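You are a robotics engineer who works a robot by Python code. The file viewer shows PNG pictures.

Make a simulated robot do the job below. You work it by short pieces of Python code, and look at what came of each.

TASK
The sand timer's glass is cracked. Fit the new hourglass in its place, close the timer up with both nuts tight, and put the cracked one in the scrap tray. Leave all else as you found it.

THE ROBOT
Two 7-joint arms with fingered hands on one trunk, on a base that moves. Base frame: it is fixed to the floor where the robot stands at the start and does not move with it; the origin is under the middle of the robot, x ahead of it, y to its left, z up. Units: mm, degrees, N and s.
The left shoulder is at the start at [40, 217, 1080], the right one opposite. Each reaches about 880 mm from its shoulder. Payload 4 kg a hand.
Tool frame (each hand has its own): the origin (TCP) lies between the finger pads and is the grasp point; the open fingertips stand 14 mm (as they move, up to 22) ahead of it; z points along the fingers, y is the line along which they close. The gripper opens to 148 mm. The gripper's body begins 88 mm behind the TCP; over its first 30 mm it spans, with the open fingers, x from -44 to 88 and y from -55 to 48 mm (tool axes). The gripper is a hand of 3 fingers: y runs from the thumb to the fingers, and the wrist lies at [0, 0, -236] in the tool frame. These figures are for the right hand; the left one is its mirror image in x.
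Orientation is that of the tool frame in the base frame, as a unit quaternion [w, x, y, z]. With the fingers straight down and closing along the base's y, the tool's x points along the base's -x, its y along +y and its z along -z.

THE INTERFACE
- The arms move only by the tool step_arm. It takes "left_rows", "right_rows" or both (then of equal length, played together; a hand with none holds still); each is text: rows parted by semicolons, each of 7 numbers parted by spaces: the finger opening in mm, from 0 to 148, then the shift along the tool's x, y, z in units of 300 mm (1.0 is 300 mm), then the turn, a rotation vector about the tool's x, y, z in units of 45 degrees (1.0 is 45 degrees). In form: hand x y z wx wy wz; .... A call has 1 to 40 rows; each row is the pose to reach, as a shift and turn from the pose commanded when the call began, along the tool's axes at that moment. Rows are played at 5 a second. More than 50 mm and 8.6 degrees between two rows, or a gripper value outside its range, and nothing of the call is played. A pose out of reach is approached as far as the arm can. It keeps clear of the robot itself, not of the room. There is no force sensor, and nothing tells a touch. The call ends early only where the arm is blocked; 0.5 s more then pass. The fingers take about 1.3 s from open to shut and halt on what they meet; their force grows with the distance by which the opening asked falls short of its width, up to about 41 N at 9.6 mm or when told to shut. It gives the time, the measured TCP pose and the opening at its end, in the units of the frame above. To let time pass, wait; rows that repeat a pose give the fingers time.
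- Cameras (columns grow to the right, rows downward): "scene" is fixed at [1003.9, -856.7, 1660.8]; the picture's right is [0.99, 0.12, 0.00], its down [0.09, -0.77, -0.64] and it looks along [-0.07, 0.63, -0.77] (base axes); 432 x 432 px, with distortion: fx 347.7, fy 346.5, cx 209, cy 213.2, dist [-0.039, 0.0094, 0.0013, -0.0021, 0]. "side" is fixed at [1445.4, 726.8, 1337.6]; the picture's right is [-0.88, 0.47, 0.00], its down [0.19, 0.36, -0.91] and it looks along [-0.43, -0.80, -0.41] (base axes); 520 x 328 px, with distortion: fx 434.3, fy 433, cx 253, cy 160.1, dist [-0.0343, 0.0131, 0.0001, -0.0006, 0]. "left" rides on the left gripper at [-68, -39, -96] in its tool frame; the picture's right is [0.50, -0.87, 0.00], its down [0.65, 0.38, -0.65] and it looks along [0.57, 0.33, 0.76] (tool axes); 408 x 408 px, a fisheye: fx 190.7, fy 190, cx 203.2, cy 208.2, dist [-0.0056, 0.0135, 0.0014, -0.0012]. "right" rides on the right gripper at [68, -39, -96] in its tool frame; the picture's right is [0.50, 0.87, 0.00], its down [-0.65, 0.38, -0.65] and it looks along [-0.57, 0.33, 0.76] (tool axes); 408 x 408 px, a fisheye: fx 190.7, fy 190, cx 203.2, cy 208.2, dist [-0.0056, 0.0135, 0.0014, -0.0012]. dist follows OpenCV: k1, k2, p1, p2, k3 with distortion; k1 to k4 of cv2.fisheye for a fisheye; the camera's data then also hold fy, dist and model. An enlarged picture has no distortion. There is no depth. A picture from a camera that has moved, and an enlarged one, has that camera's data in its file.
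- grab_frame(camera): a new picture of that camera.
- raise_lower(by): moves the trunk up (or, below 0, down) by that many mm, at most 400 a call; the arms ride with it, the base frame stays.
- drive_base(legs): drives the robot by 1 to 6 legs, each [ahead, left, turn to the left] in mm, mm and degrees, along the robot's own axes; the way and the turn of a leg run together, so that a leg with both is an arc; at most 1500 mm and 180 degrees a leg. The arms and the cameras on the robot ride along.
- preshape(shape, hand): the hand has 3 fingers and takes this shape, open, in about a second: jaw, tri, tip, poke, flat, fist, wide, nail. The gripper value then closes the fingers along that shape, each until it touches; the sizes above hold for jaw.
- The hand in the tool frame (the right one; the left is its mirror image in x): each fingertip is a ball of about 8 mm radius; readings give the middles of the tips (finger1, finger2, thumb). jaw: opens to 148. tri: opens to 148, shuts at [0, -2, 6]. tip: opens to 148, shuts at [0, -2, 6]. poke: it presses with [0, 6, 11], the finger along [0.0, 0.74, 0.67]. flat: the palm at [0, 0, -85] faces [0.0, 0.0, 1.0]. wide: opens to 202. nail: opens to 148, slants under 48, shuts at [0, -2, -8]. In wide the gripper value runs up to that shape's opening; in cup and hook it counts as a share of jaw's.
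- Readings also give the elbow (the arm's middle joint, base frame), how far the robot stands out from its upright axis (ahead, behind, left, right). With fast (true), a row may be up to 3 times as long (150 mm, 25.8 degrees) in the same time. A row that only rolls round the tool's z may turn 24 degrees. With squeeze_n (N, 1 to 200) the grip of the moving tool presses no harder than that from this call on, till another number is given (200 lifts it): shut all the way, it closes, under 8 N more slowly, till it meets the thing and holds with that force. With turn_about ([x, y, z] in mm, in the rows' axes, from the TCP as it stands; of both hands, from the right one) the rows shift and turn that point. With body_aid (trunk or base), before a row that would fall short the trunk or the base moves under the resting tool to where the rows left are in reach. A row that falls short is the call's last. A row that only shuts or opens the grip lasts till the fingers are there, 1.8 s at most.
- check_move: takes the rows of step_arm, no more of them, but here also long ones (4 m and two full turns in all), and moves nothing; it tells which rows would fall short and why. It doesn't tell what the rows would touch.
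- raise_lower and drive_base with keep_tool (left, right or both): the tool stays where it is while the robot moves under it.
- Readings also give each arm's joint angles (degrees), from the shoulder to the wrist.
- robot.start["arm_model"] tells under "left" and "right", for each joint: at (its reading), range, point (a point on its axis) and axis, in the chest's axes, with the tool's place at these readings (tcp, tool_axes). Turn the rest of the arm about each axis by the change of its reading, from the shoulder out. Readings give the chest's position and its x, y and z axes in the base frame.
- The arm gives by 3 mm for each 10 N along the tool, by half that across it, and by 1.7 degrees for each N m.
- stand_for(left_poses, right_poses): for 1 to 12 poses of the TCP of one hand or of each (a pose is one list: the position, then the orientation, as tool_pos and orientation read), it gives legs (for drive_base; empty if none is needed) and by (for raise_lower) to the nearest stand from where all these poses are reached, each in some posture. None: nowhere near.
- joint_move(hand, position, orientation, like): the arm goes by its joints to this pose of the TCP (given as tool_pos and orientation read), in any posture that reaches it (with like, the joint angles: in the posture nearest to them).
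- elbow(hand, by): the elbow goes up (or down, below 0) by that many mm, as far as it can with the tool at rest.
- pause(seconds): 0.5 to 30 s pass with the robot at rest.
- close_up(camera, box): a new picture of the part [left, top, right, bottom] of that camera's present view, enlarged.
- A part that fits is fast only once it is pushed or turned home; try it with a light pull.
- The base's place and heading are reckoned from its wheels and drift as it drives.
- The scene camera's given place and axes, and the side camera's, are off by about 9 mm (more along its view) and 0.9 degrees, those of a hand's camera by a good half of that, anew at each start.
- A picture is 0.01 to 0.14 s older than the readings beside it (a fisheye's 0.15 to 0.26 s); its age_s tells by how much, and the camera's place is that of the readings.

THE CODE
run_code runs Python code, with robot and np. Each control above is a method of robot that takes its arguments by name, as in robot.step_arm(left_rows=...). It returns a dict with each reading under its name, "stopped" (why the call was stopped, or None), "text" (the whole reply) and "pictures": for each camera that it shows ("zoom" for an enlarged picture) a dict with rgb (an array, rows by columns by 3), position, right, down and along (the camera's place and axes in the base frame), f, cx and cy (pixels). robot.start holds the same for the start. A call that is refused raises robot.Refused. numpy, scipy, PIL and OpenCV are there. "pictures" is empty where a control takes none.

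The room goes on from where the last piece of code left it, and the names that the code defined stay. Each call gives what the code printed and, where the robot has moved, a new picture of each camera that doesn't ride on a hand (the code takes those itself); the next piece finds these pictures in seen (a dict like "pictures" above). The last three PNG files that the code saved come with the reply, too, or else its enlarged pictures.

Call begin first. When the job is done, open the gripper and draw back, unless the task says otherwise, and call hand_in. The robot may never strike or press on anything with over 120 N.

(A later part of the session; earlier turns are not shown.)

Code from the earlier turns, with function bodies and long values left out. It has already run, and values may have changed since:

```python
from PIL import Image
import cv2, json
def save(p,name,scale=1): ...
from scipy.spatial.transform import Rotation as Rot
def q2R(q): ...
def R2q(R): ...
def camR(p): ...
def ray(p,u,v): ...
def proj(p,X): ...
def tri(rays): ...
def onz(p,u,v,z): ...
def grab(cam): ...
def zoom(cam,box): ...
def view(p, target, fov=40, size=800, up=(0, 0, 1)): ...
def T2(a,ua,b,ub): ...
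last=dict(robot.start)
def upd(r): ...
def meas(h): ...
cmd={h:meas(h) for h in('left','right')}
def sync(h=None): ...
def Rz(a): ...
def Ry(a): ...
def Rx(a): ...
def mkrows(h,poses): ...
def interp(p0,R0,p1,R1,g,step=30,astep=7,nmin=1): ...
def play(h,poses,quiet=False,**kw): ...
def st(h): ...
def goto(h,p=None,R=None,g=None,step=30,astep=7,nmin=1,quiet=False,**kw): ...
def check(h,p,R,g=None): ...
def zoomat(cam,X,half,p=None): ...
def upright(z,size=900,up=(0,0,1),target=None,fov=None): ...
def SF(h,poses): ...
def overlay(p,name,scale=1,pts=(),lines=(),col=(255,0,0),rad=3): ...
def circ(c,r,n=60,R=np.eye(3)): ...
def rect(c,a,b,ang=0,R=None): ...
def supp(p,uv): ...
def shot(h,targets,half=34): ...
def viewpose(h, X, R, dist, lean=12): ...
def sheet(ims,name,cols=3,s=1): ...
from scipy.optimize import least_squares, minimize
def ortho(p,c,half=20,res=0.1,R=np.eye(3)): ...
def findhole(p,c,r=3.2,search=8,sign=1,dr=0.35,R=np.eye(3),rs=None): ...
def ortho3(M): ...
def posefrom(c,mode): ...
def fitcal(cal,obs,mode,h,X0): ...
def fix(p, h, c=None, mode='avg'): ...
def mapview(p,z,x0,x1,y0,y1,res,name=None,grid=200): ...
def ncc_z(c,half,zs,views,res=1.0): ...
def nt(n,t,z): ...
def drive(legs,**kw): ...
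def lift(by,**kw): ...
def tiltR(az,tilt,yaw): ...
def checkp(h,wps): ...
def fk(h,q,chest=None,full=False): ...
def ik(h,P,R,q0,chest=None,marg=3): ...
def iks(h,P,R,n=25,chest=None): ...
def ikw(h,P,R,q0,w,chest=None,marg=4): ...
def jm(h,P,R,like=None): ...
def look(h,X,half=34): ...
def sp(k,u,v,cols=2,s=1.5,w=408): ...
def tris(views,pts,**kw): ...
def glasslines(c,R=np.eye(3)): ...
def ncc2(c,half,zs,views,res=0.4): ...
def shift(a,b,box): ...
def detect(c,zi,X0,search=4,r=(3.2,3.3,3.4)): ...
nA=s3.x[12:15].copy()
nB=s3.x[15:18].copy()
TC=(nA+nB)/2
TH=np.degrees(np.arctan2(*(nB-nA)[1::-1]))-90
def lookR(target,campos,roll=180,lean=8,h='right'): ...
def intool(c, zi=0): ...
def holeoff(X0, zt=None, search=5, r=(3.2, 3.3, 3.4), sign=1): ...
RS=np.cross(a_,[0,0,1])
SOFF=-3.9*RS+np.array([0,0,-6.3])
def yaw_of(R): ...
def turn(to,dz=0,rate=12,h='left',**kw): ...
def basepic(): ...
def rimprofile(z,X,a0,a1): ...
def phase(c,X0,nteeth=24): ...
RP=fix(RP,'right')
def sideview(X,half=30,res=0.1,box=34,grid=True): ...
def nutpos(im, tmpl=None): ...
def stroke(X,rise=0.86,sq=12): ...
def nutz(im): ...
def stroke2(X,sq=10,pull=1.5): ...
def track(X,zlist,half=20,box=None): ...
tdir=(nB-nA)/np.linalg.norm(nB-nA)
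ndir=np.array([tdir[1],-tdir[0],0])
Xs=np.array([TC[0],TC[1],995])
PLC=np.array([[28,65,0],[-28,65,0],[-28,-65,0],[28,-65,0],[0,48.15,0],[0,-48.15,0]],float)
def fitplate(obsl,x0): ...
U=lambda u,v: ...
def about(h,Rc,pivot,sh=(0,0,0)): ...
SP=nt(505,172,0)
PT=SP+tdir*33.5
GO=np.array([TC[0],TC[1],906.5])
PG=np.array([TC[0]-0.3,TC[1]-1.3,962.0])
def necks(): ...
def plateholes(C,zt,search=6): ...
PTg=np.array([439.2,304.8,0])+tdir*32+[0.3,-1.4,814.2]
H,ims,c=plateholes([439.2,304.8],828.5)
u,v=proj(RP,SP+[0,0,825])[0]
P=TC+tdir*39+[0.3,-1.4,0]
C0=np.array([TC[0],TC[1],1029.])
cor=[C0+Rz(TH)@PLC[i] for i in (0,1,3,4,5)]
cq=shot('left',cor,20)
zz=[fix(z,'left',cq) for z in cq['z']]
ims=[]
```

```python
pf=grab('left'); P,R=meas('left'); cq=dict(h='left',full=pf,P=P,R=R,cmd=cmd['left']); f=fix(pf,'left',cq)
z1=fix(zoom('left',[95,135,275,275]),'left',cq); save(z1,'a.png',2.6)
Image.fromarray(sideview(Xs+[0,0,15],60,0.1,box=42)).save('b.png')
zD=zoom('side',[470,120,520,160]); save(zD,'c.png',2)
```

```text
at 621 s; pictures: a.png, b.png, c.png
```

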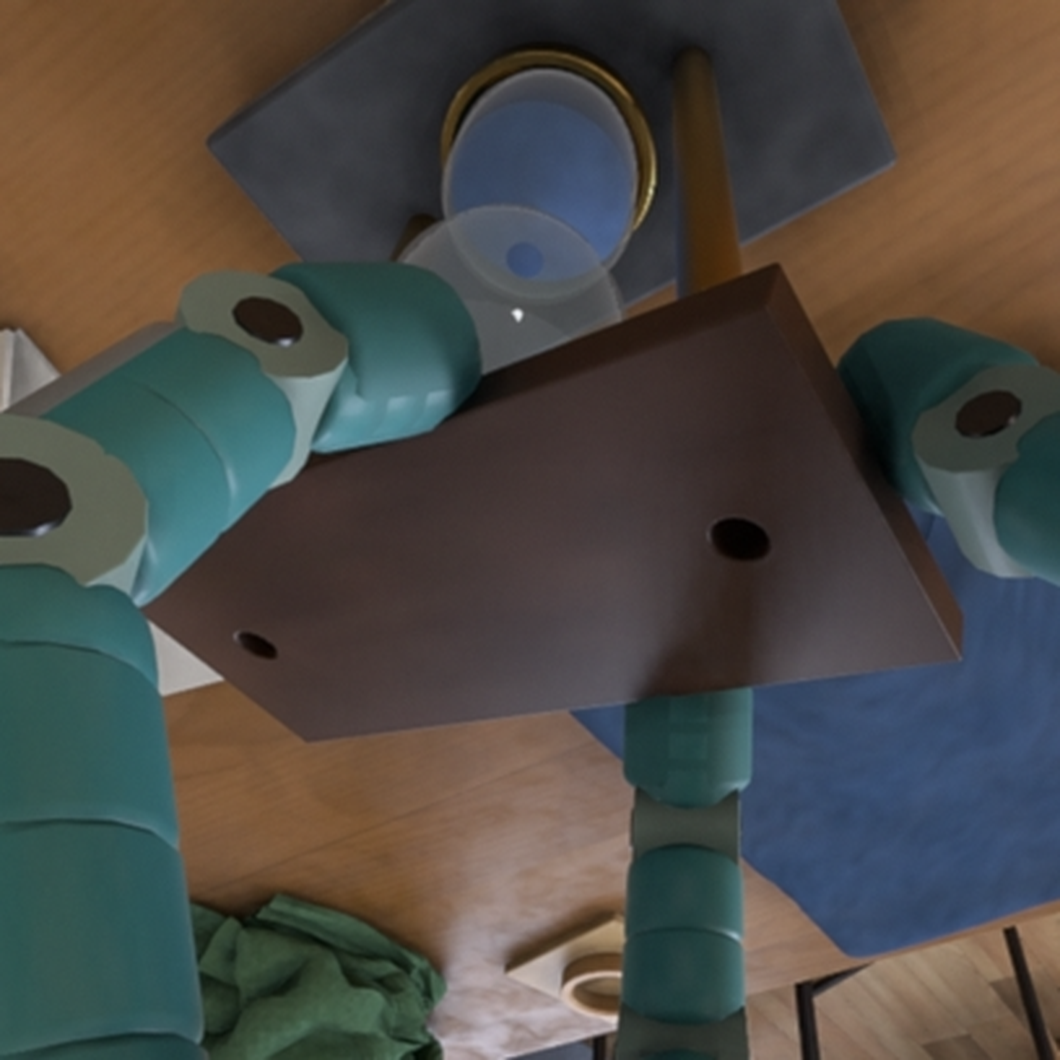

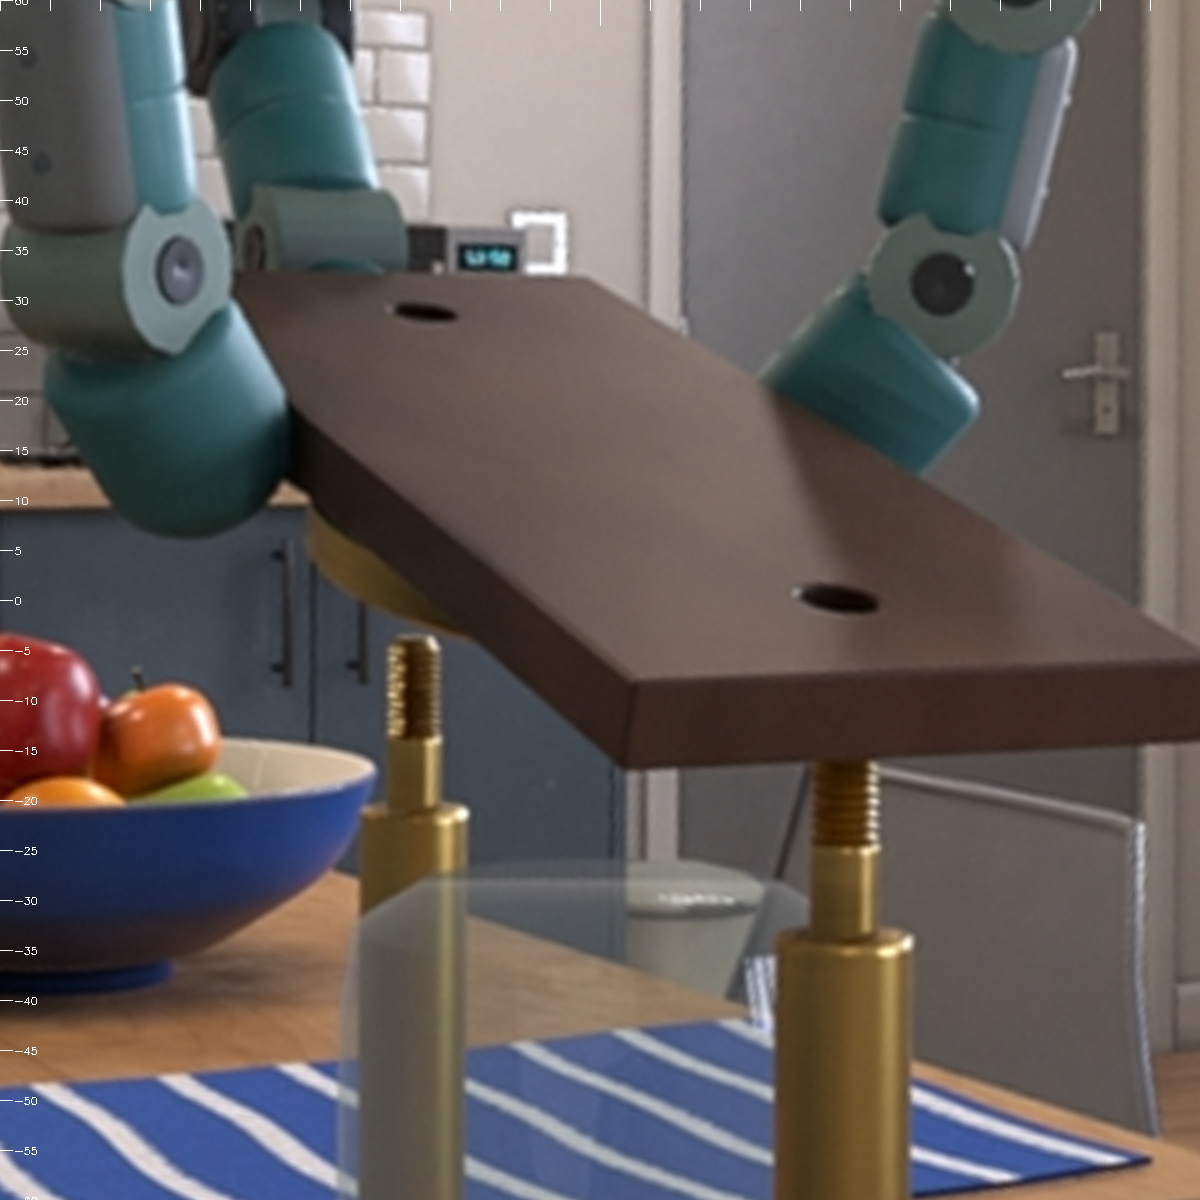

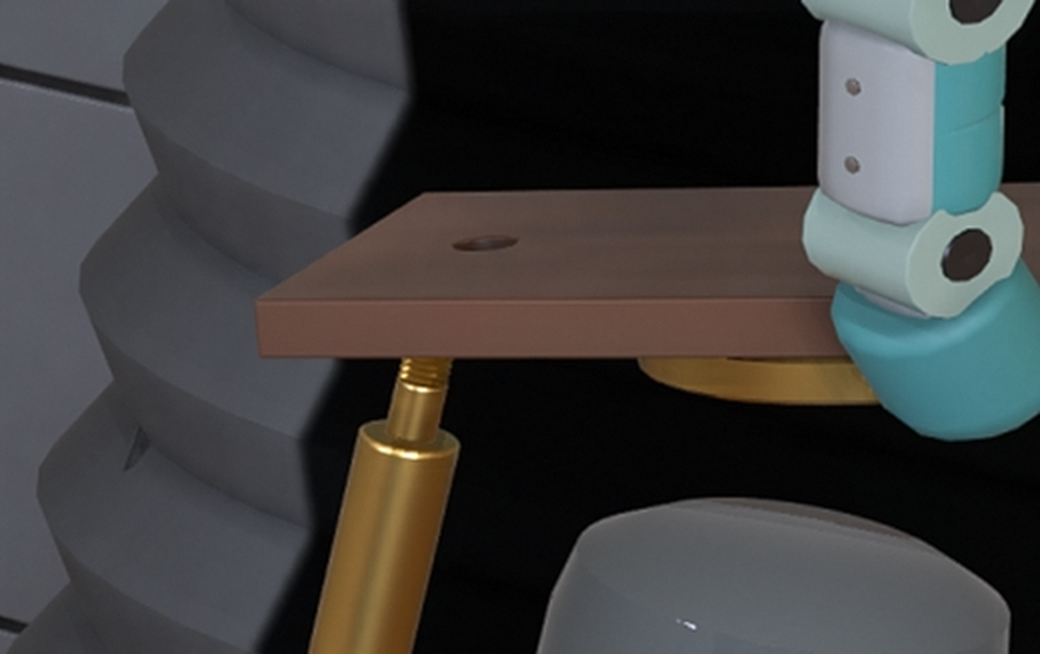

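```python
k=2.6
x,e=fitplate([(z1,0,U(960,659)),(z1,1,U(766,306)),(z1,3,U(308,742)),(z1,4,U(740,539)),(z1,5,U(256,645)),(z1,(-28,65,-8),U(780,264)),(z1,(28,65,-8),U(963,618))],np.r_[TC[:2],1025,14,0,0]); print(x,e)
def report(x,c):
    Rp=Rz(TH)@Rot.from_rotvec(np.radians(x[3:])).as_matrix(); P,R=posefrom(c,'avg')
    print('tips in plate frame',(np.array(last['left_fingertips'])@R.T+P-x[:3])@Rp)
    for nm,i,S_ in (('A',5,nA),('B',4,nB)):
        for dz in (0,-8):
            d=x[:3]+Rp@(PLC[i]+[0,0,dz])-np.r_[S_[:2],0]; print(nm,dz,'n %.1f t %.1f z %.1f'%(d@ndir,d@tdir,d[2]),' RS %.1f'%(d@RS))
    return Rp
Rp=report(x,cq)
```

```text
[ 595.485  236.9   1028.451   16.128   -0.695    0.292] 0.17672640248425348
tips in plate frame [[-32.074  17.992  -6.329]
 [ 35.715  19.197  -7.361]
 [  1.131  64.374 -18.462]]
A 0 n -0.5 t 5.7 z 1015.1  RS -3.3
A -8 n -0.5 t 7.9 z 1007.4  RS -4.3
B 0 n -1.2 t 1.8 z 1041.8  RS -1.9
B -8 n -1.1 t 4.0 z 1034.1  RS -3.0
at 621 s; pictures: none, as the robot has not moved
```

```python
def svcam(X,half,res):
    a=np.array(X)-RP['position']; a[2]=0; a/=np.linalg.norm(a); r_=np.cross(a,[0,0,1]); c=np.array(X)+SOFF; n=int(2*half/res)
    def pt(u,v): return c+(u-(n-1)/2)*res*r_-(v-(n-1)/2)*res*np.array([0,0,1.])
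    return pt
pt=svcam(Xs+[0,0,15],60,0.1)
# right camera: correct its pose from the studs' tips and shoulders and the glass neck seen earlier
dirs=lambda uv:(lambda d:d/np.linalg.norm(d))(pt(*uv)-RP['position'])
known=[((414,637),[nB[0],nB[1],1004.3]),((414,812),[nB[0],nB[1],985]),((845,938),[nA[0],nA[1],985])]
pt2=svcam(GO,95,0.25); d2=lambda uv:(lambda d:d/np.linalg.norm(d))(pt2(*uv)-RP['position'])
KN=[(dirs(uv),np.array(X)) for uv,X in known]+[(d2((477,15)),np.array([nA[0],nA[1],1004.3])),(d2((377,383)),GO+[-0.6,0.3,0])]
def fR(y):
    Rr=Rot.from_rotvec(np.radians(y[3:])).as_matrix(); o=RP['position']+y[:3]; r=[]
    for d,X in KN: d=Rr@d; v=X-o; r+=list(v-d*(v@d))
    return np.r_[r,y[:3]/25,y[3:]/2.5]
sR=least_squares(fR,np.zeros(6)); print(sR.x,sR.fun[:-6].reshape(-1,3))
RCOR=Rot.from_rotvec(np.radians(sR.x[3:])).as_matrix(); RPOS=RP['position']+sR.x[:3]
def fitplate2(obsl,obsr,x0,pt):
    def f(x):
        R=Rz(TH)@Rot.from_rotvec(np.radians(x[3:6])).as_matrix(); r=[]
        for p,i,uv in obsl:
            o,d=ray(p,*uv); v=x[:3]+R@(PLC[i] if np.isscalar(i) else np.array(i,float))-o-x[6:9]; r+=list(v-d*(v@d))
        for i,uv in obsr:
            d=pt(*uv)-RP['position']; d=RCOR@d/np.linalg.norm(d); v=x[:3]+R@(PLC[i] if np.isscalar(i) else np.array(i,float))-RPOS; r+=list(v-d*(v@d))
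        return np.r_[r,x[6:9]*0.35]
    s=least_squares(f,np.r_[x0,0,0,0]); print('cam shift',s.x[6:],'rms',np.sqrt(np.mean(s.fun**2))); return s.x[:6]
oL=[(z1,0,U(960,659)),(z1,1,U(766,306)),(z1,3,U(308,742)),(z1,4,U(740,539)),(z1,5,U(256,645)),(z1,(-28,65,-8),U(780,264)),(z1,(28,65,-8),U(963,618))]
oR=[(5,(836,598)),(4,(422,312)),(2,(634,680)),((-28,-65,-8),(627,769)),(0,(586,277))]
x=fitplate2(oL,oR,x,pt); print(x); Rp=report(x,cq)
```

```text
[-1.627 -2.391  9.932 -0.283 -0.171 -0.71 ] [[ 0.067 -0.028 -0.218]
 [ 0.002  0.028  0.211]
 [-0.164  0.035 -0.062]
 [ 0.07  -0.     0.174]
 [ 0.022 -0.038 -0.09 ]]
cam shift [ 1.964 -0.357 -0.005] rms 0.21875232540893585
[ 597.913  236.442 1027.963   15.791   -0.575    0.084]
tips in plate frame [[-34.364  19.058  -6.068]
 [ 33.422  20.529  -6.985]
 [ -1.318  65.638 -17.874]]
A 0 n 1.5 t 4.5 z 1014.9  RS -1.0
A -8 n 1.6 t 6.7 z 1007.2  RS -2.0
B 0 n 1.2 t 0.8 z 1041.1  RS 0.7
B -8 n 1.3 t 3.0 z 1033.4  RS -0.4
at 621 s; pictures: none, as the robot has not moved
```

```python
def Rn_(a): return Rz(TH)@Rx(a)@Rz(-TH)
hA=x[:3]+Rp@np.array([0,-48.15,-8])
P,R=about('left',Rn_(-7),hA,-1.5*ndir-6.6*tdir+[0,0,-2.0])
goto('left',P,R,step=1.5,astep=1)
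def lookplate(name='a.png'):
    upd(robot.pause(seconds=0.5)); pf=grab('left'); P,R=meas('left'); c=dict(h='left',full=pf,P=P,R=R,cmd=cmd['left'])
    z=fix(zoom('left',[95,135,275,275]),'left',c); save(z,name,2.6); print(last['left_fingertips'])
    Image.fromarray(sideview(Xs+[0,0,15],60,0.1,box=42)).save('b.png'); save(zoom('side',[470,120,520,160]),'c.png',2)
    return z,c
z1,cq=lookplate()
```

```text
left t 624.4 pos [ 587.7  266.8 1020.1] err [0.266 1.571 1.905] aerr [-0.144 -0.182  0.179] grip 56.7 J [106.3, 29.5, -100.4, 93.3, -102.2, 96.4, 123.4]
[[-35.4, 16.5, 5.2], [34.4, 15.4, 4.9], [0.1, -30.2, 4.3]]
at 625 s; pictures: scene, side, a.png, b.png, c.png
```

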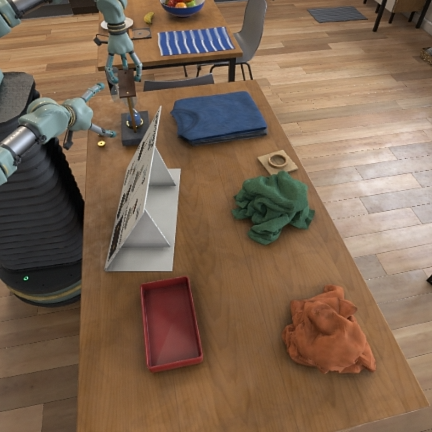

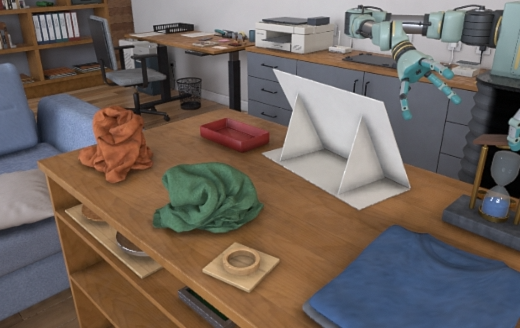

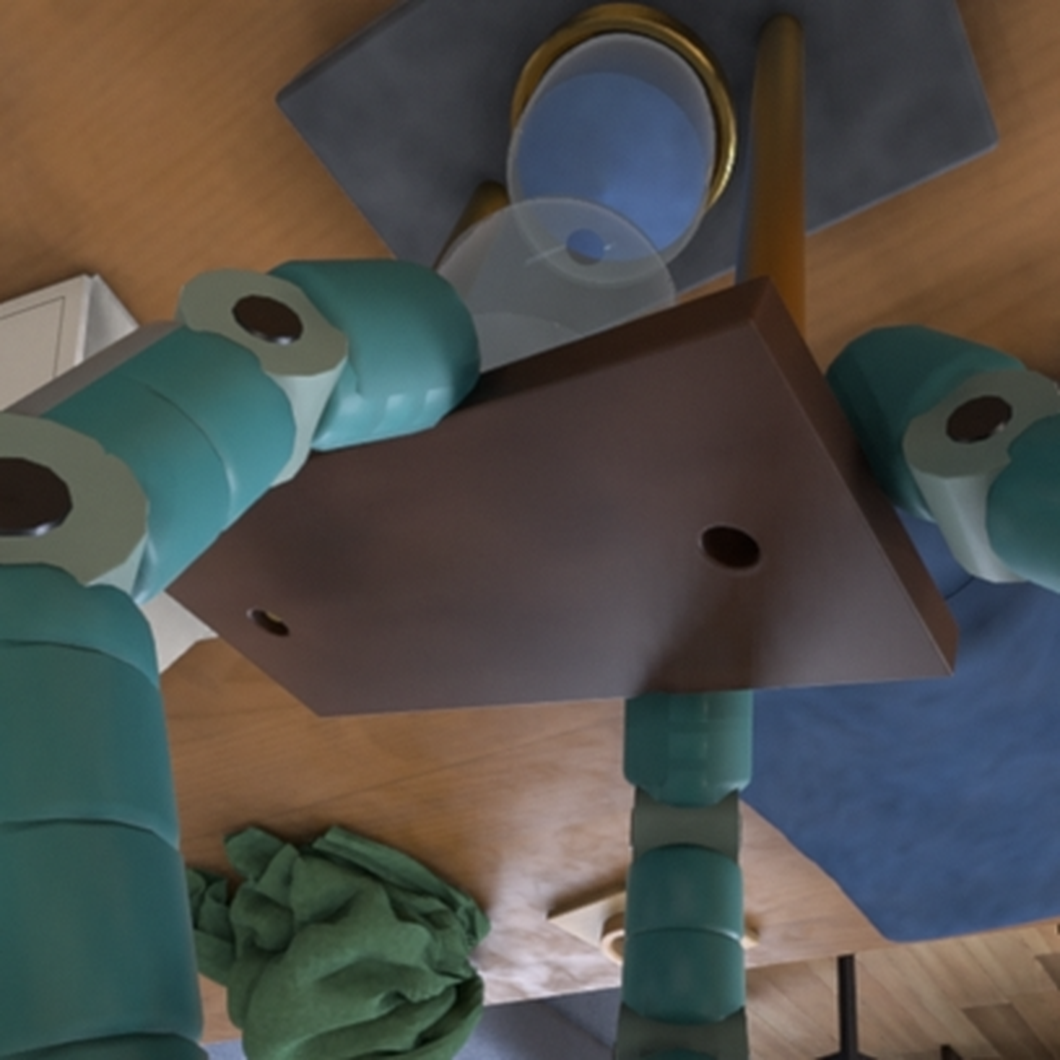

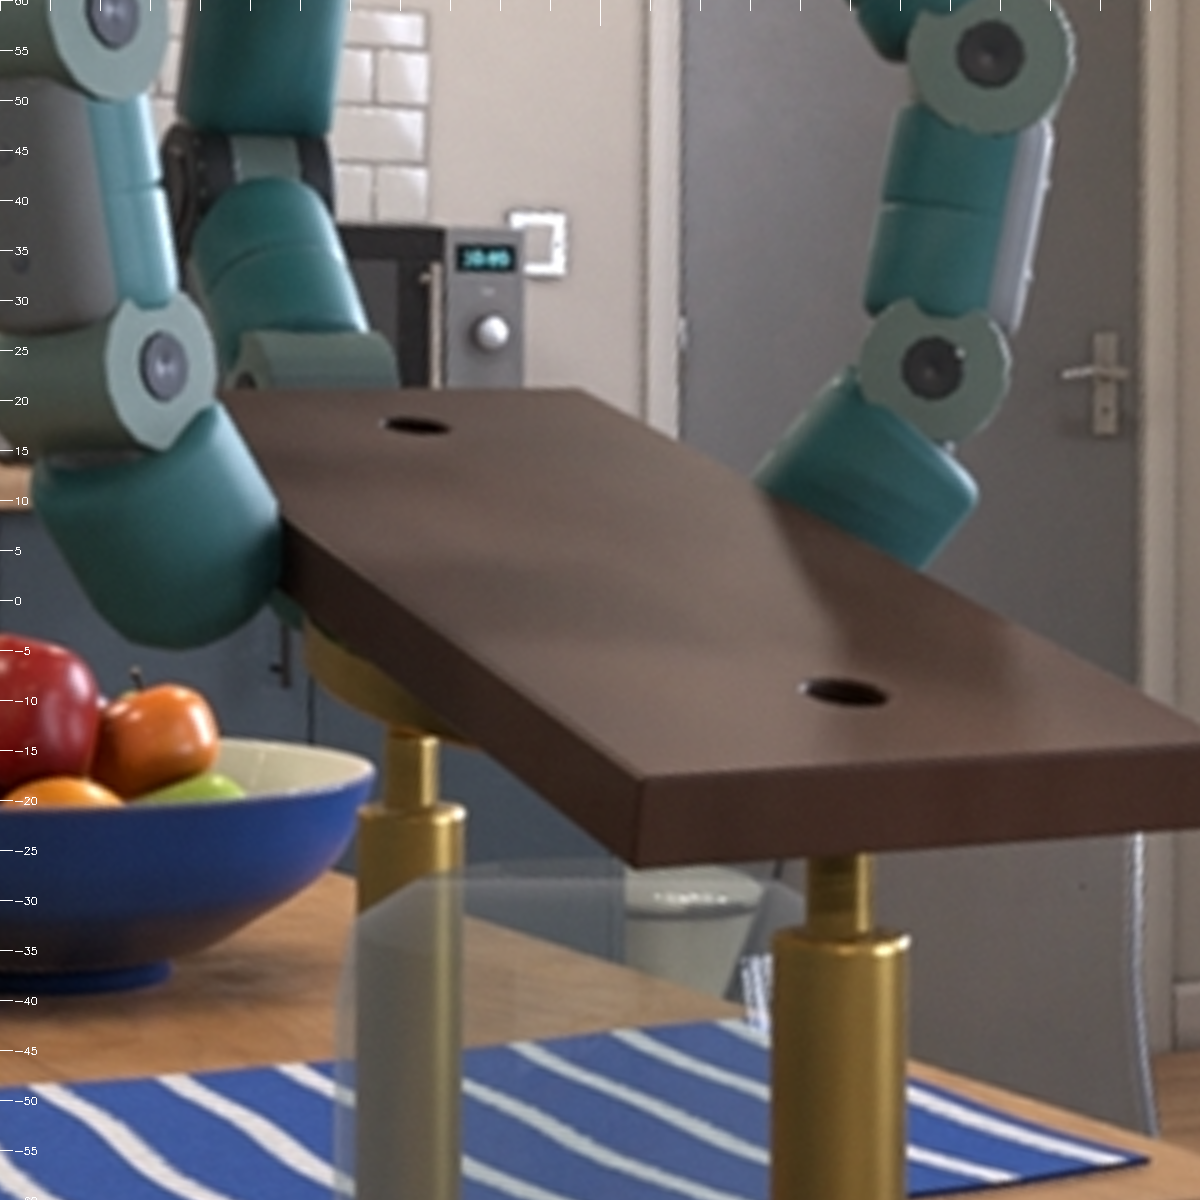

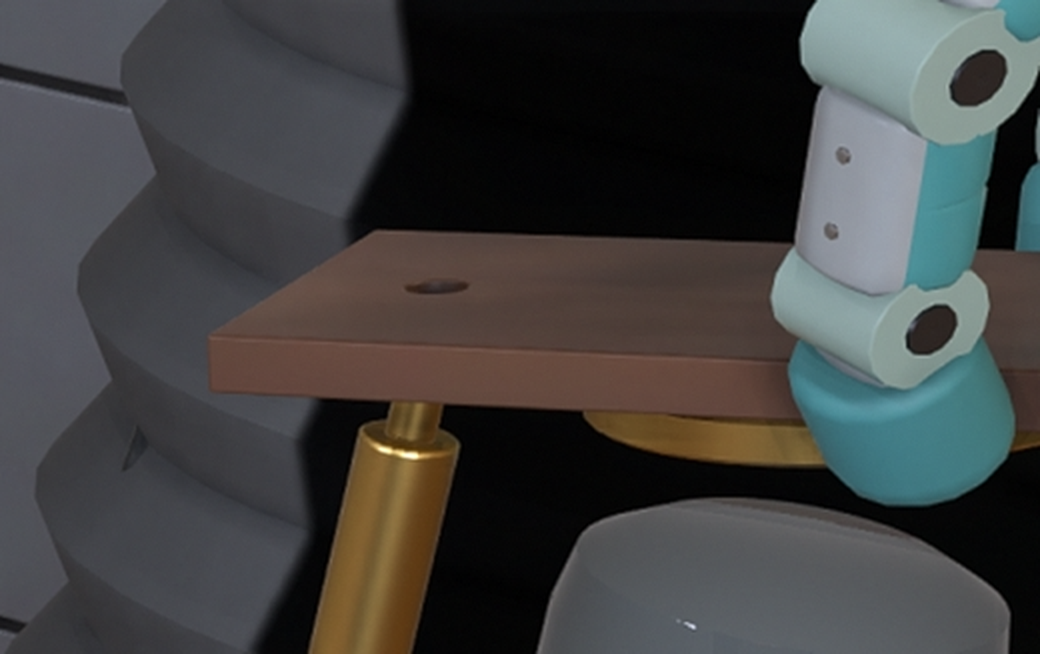

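```python
oL=[(z1,0,U(952,673)),(z1,1,U(751,320)),(z1,3,U(319,714)),(z1,4,U(730,548)),(z1,5,U(269,622)),(z1,(-28,65,-8),U(768,276)),(z1,(28,65,-8),U(959,631))]
dx=3.5
oR=[(5,(843+dx,692)),(4,(414+dx,426)),(2,(643+dx,778)),((-28,-65,-8),(637+dx,867)),(0,(580+dx,390))]
x=fitplate2(oL,oR,x,pt); print(x); Rp=report(x,cq)
```

```text
cam shift [ 1.462 -0.28  -0.348] rms 0.22724883720756495
[ 597.147  231.245 1017.59    12.882   -0.546    0.286]
tips in plate frame [[-35.401  19.217  -5.283]
 [ 34.389  20.656  -6.069]
 [ -0.245  63.543 -20.814]]
A 0 n -0.4 t -0.9 z 1006.9  RS 0.1
A -8 n -0.3 t 0.9 z 999.1  RS -0.7
B 0 n -1.0 t -3.4 z 1028.3  RS 0.9
B -8 n -0.9 t -1.6 z 1020.5  RS 0.0
at 625 s; pictures: none, as the robot has not moved
```

```python
hA=x[:3]+Rp@np.array([0,-48.15,-4])
P,R=about('left',Rz(-0.4)@Rn_(-6),hA,0.2*ndir+0.3*tdir+[0,0,-3.5])
goto('left',P,R,step=1.5,astep=1)
z1,cq=lookplate()
```

```text
left t 627.1 pos [ 589.3  269.2 1006.8] err [1.479 2.37  0.695] aerr [ 0.256  0.187 -0.198] grip 56.4 J [102.6, 32.8, -97.8, 94.1, -100.7, 92.2, 122.3]
[[-34.0, 15.5, 4.7], [34.4, 15.4, 4.9], [0.1, -30.2, 4.3]]
at 628 s; pictures: scene, side, a.png, b.png, c.png
```

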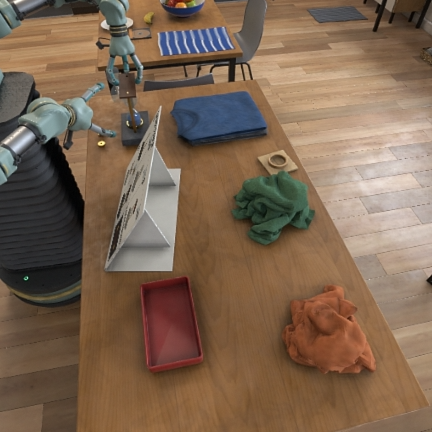

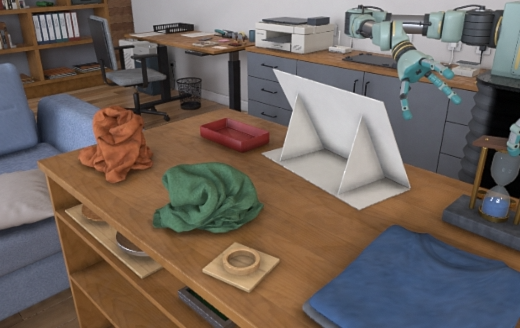

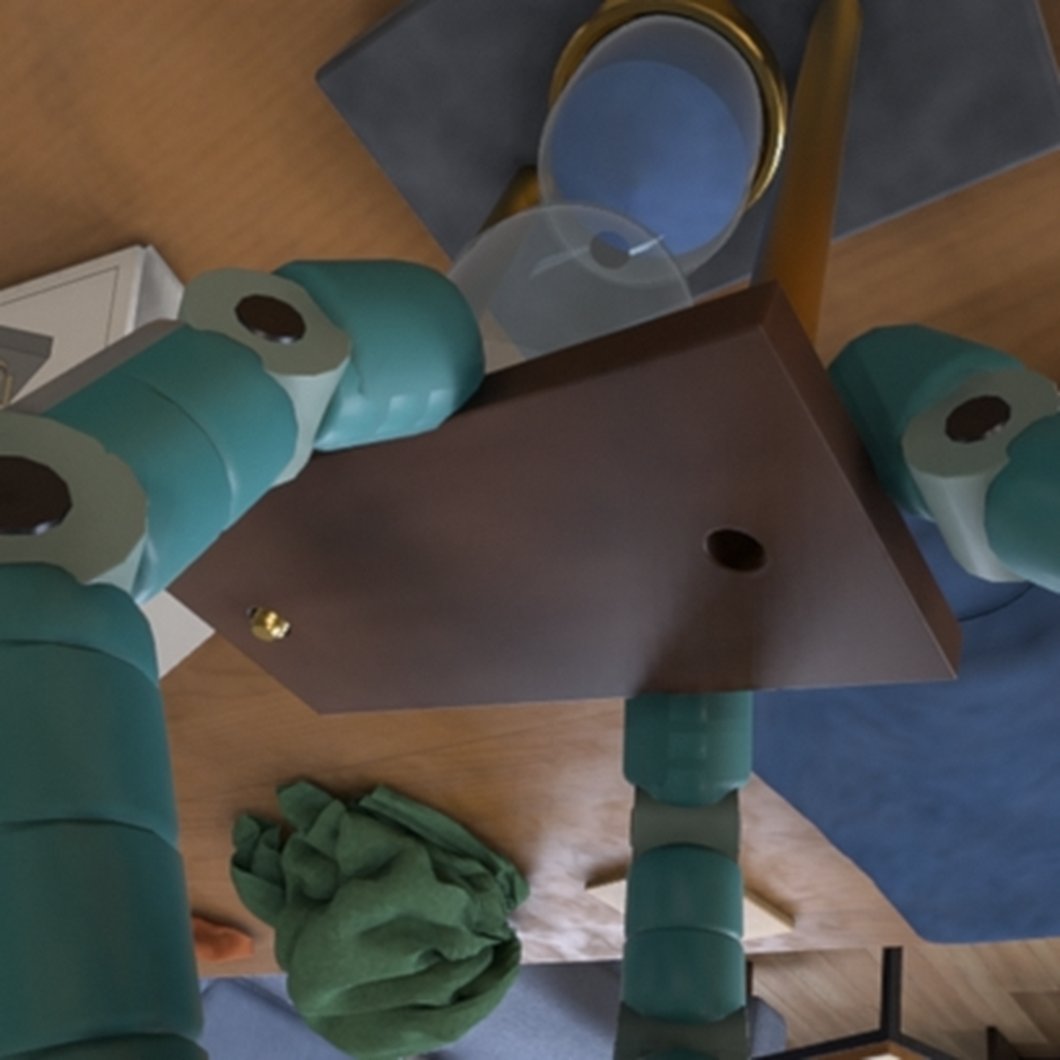

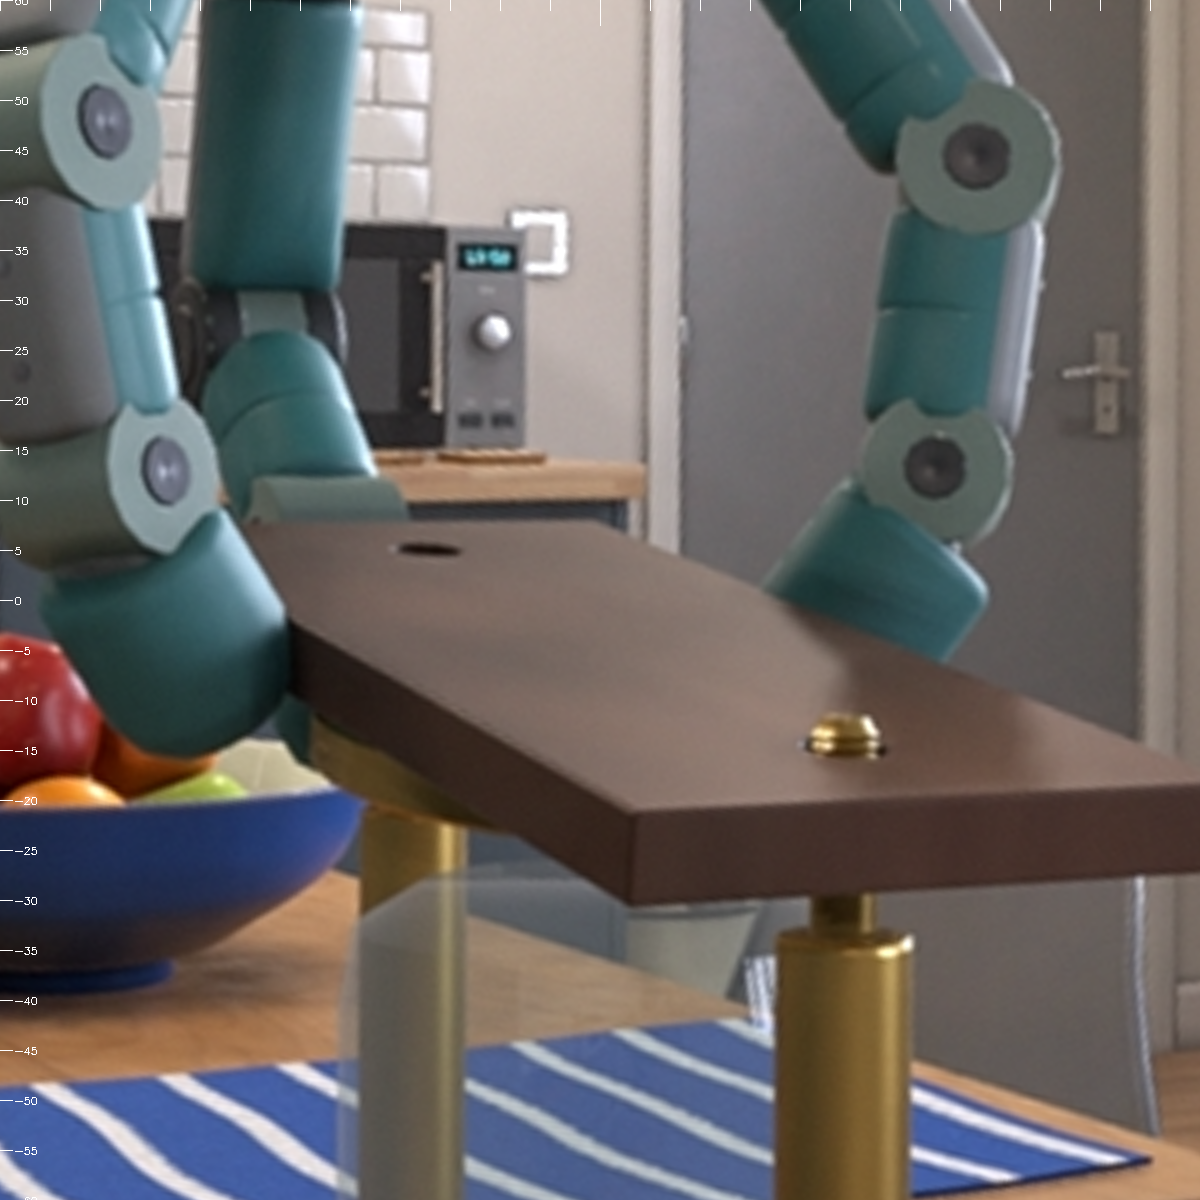

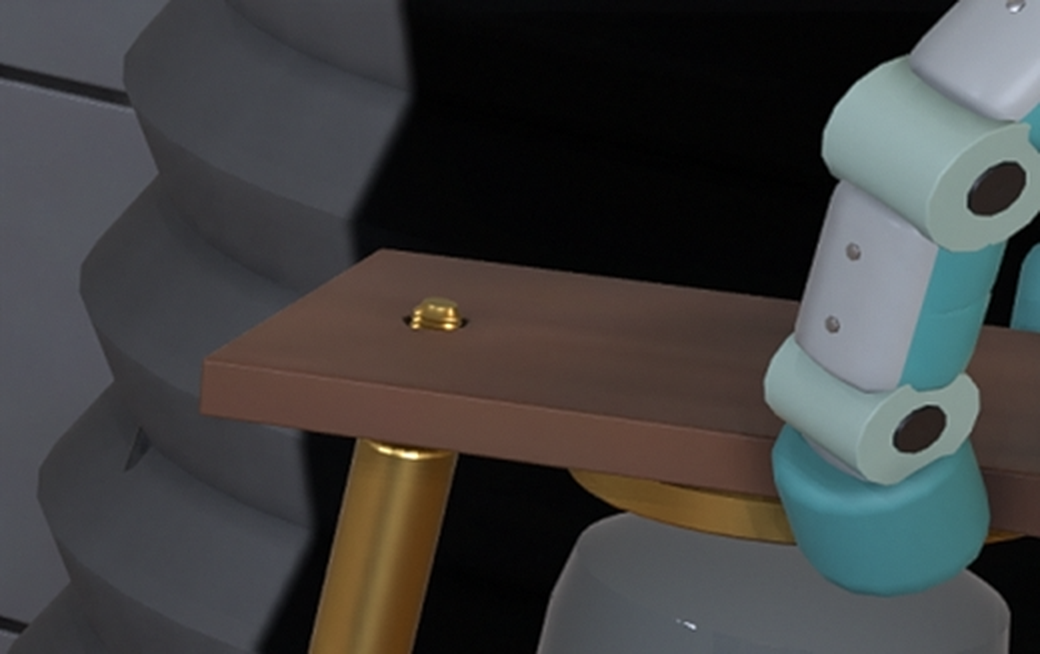

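```python
oL=[(z1,0,U(955,680)),(z1,1,U(761,326)),(z1,3,U(319,713)),(z1,4,U(735,551)),(z1,(-28,65,-8),U(776,280)),(z1,(28,65,-8),U(962,634))]
oR=[(5,(844,748)),(4,(427,549)),(2,(636,812)),((-28,-65,-8),(631,906)),(0,(596,521))]
x=fitplate2(oL,oR,x,pt); print(x); Rp=report(x,cq)
```

```text
cam shift [ 1.929 -0.615 -0.914] rms 0.2525177409424677
[ 598.032  234.016 1008.109    7.372   -0.276   -0.977]
tips in plate frame [[-34.755  20.07   -4.66 ]
 [ 33.633  21.089  -5.487]
 [ -1.422  63.594 -20.343]]
A 0 n 0.1 t 0.7 z 1001.9  RS -0.3
A -8 n 0.1 t 1.8 z 994.0  RS -0.8
B 0 n 1.7 t -0.2 z 1014.3  RS 1.5
B -8 n 1.7 t 0.9 z 1006.4  RS 1.1
at 628 s; pictures: none, as the robot has not moved
```

```python
hA=x[:3]+Rp@np.array([0,-48.15,-4])
P,R=about('left',Rz(0.9),hA,-0.9*tdir); goto('left',P,R,step=1.5,astep=1,quiet=True)
P,R=about('left',Rn_(-3.5),hA,[0,0,-2]); goto('left',P,R,step=1.2,astep=0.7)
z1,cq=lookplate()
```

```text
left t 629.8 pos [587.4 268.6 999.1] err [ 0.675  2.65  -0.067] aerr [0.157 0.024 0.02 ] grip 56.2 J [100.2, 35.1, -95.9, 95.6, -99.9, 89.1, 123.8]
[[-34.3, 15.6, 5.1], [34.3, 15.5, 4.7], [0.8, -28.4, 4.1]]
at 630 s; pictures: scene, side, a.png, b.png, c.png
```

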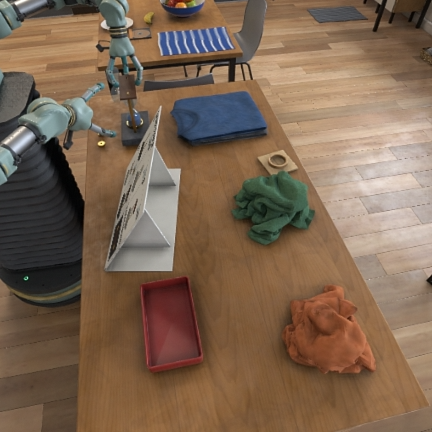

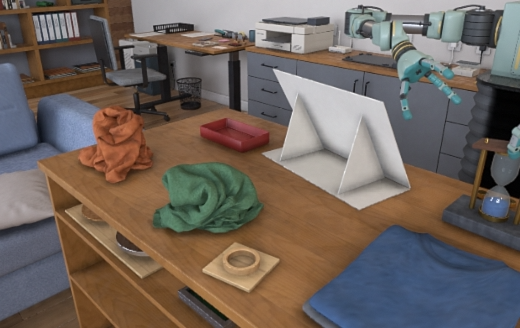

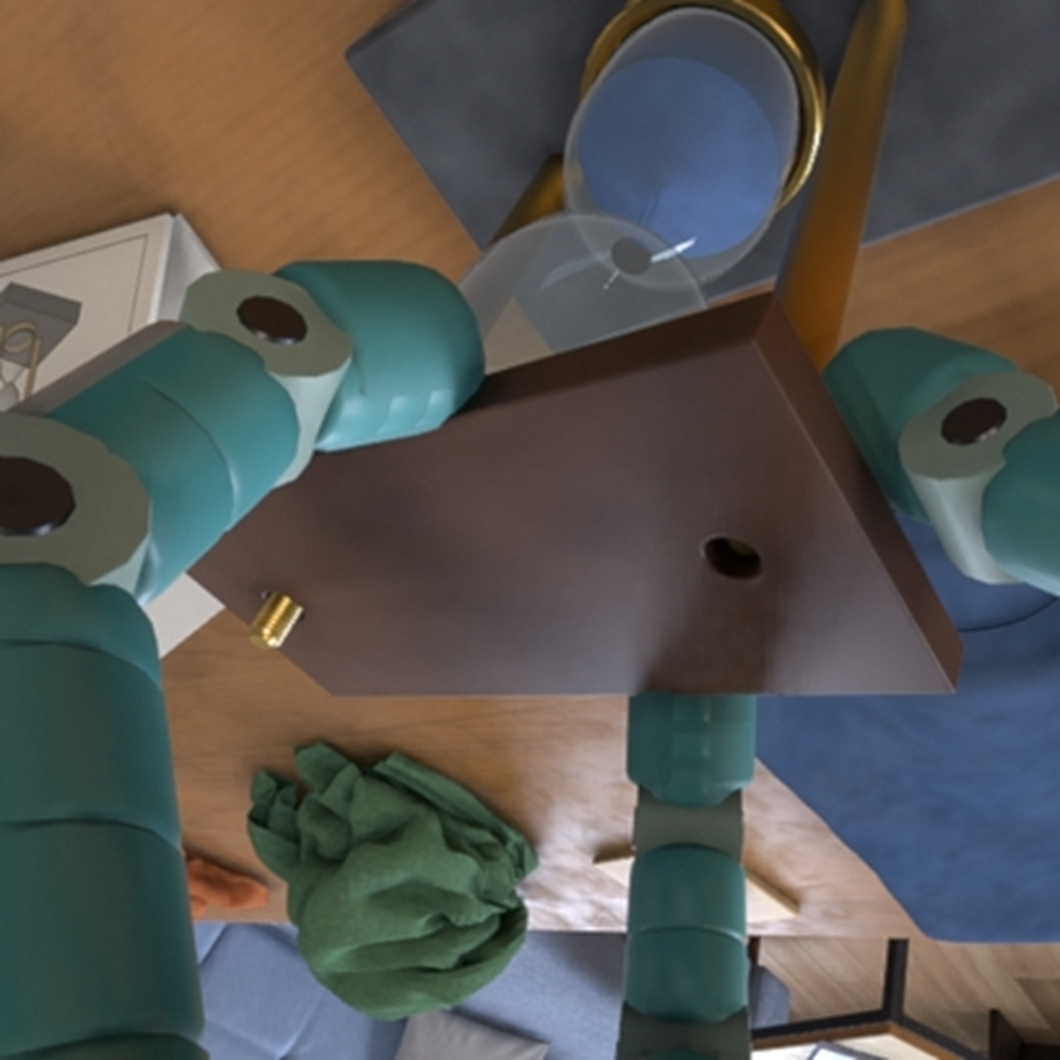

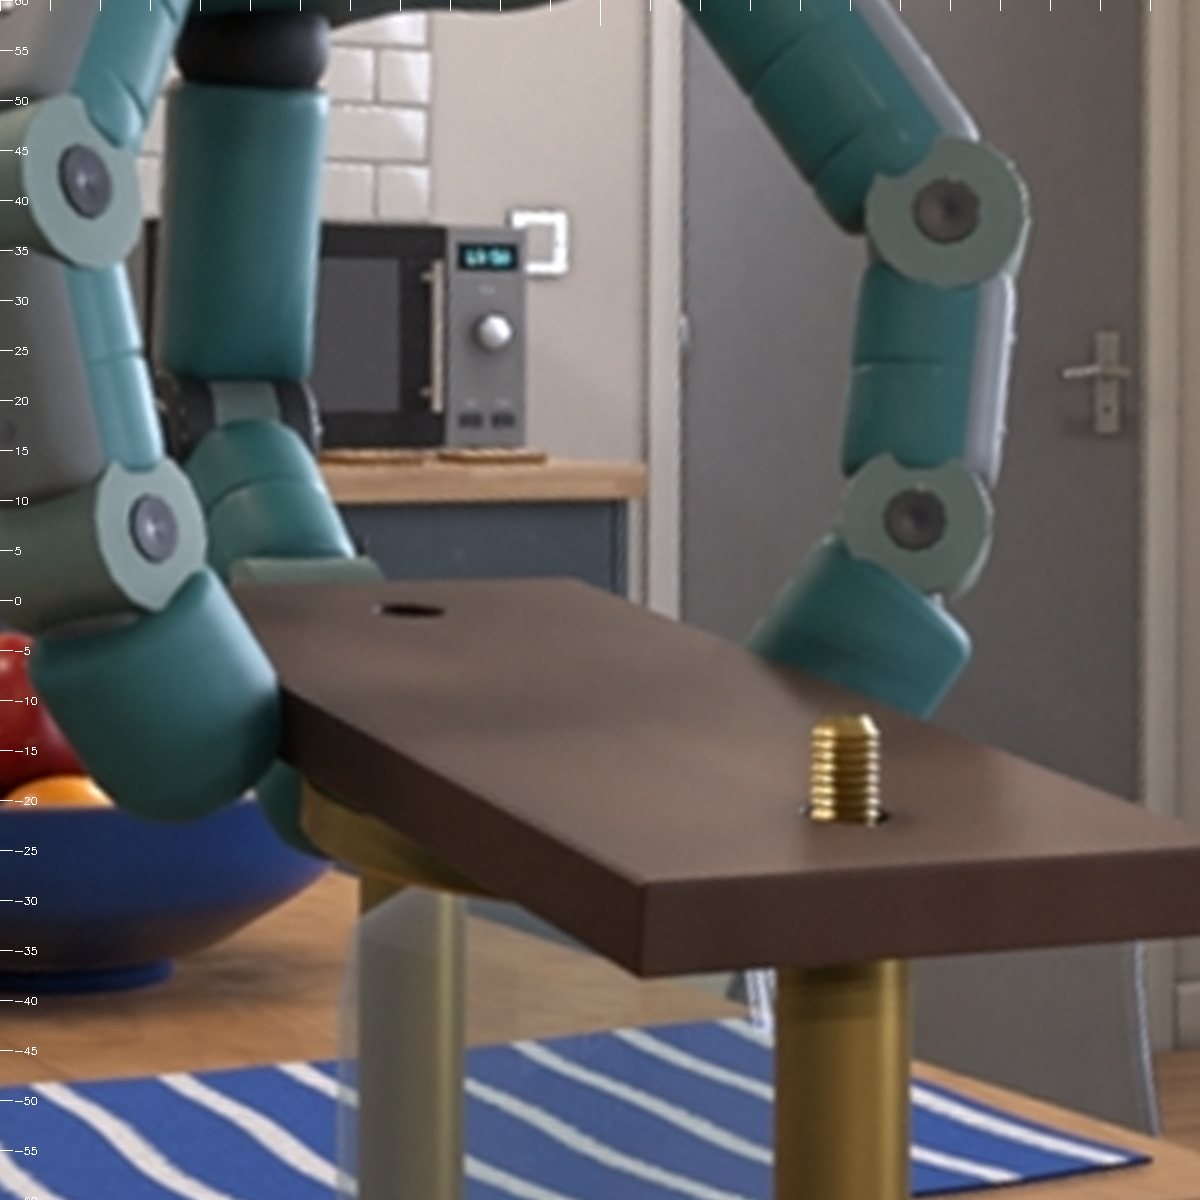

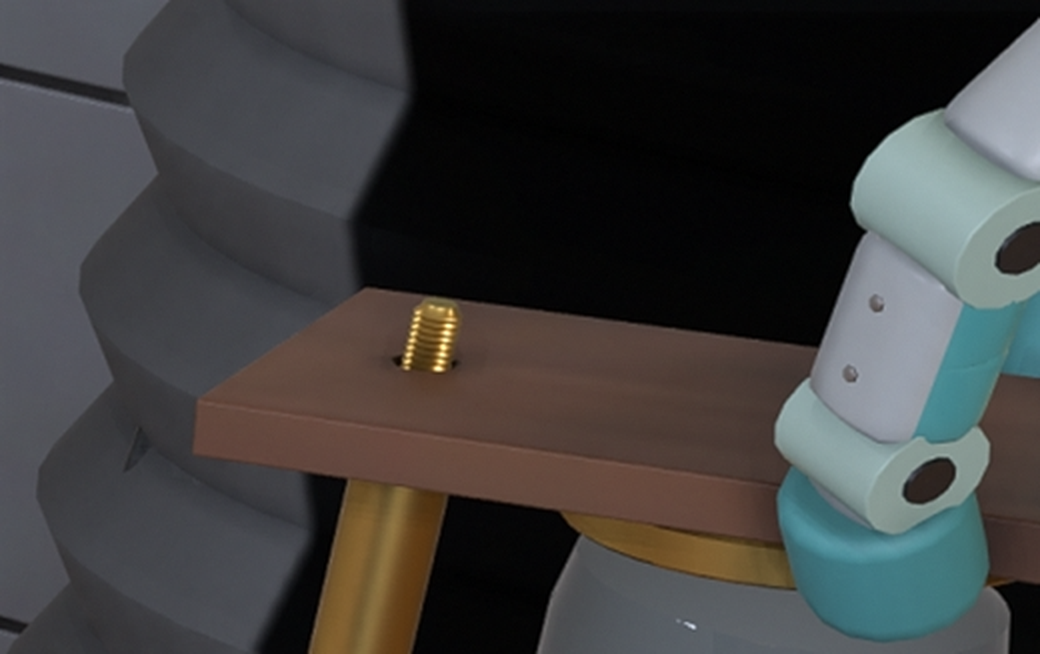

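```python
hA=np.array([nA[0],nA[1],990.])
P,R=about('left',Rn_(-2.5),hA,[0,0,-0.5]); goto('left',P,R,step=1.2,astep=0.7,quiet=True)
upd(robot.pause(seconds=0.5)); i0=sideview(Xs,55,0.2,box=42)
P,R_=cmd['left']; play('left',[(P,R_,g) for g in (58,61,64,67,70,74,78,84,92,100,108,108)],quiet=True)
upd(robot.pause(seconds=0.5)); i1=sideview(Xs,55,0.2,box=42)
sheet([i0,i1],'b.png',cols=2,s=1.4); save(zoom('side',[470,120,520,160]),'c.png',2)
save(zoom('left',[95,135,275,275]),'a.png',2)
```

```text
at 641 s; pictures: scene, side, b.png, c.png, a.png
```

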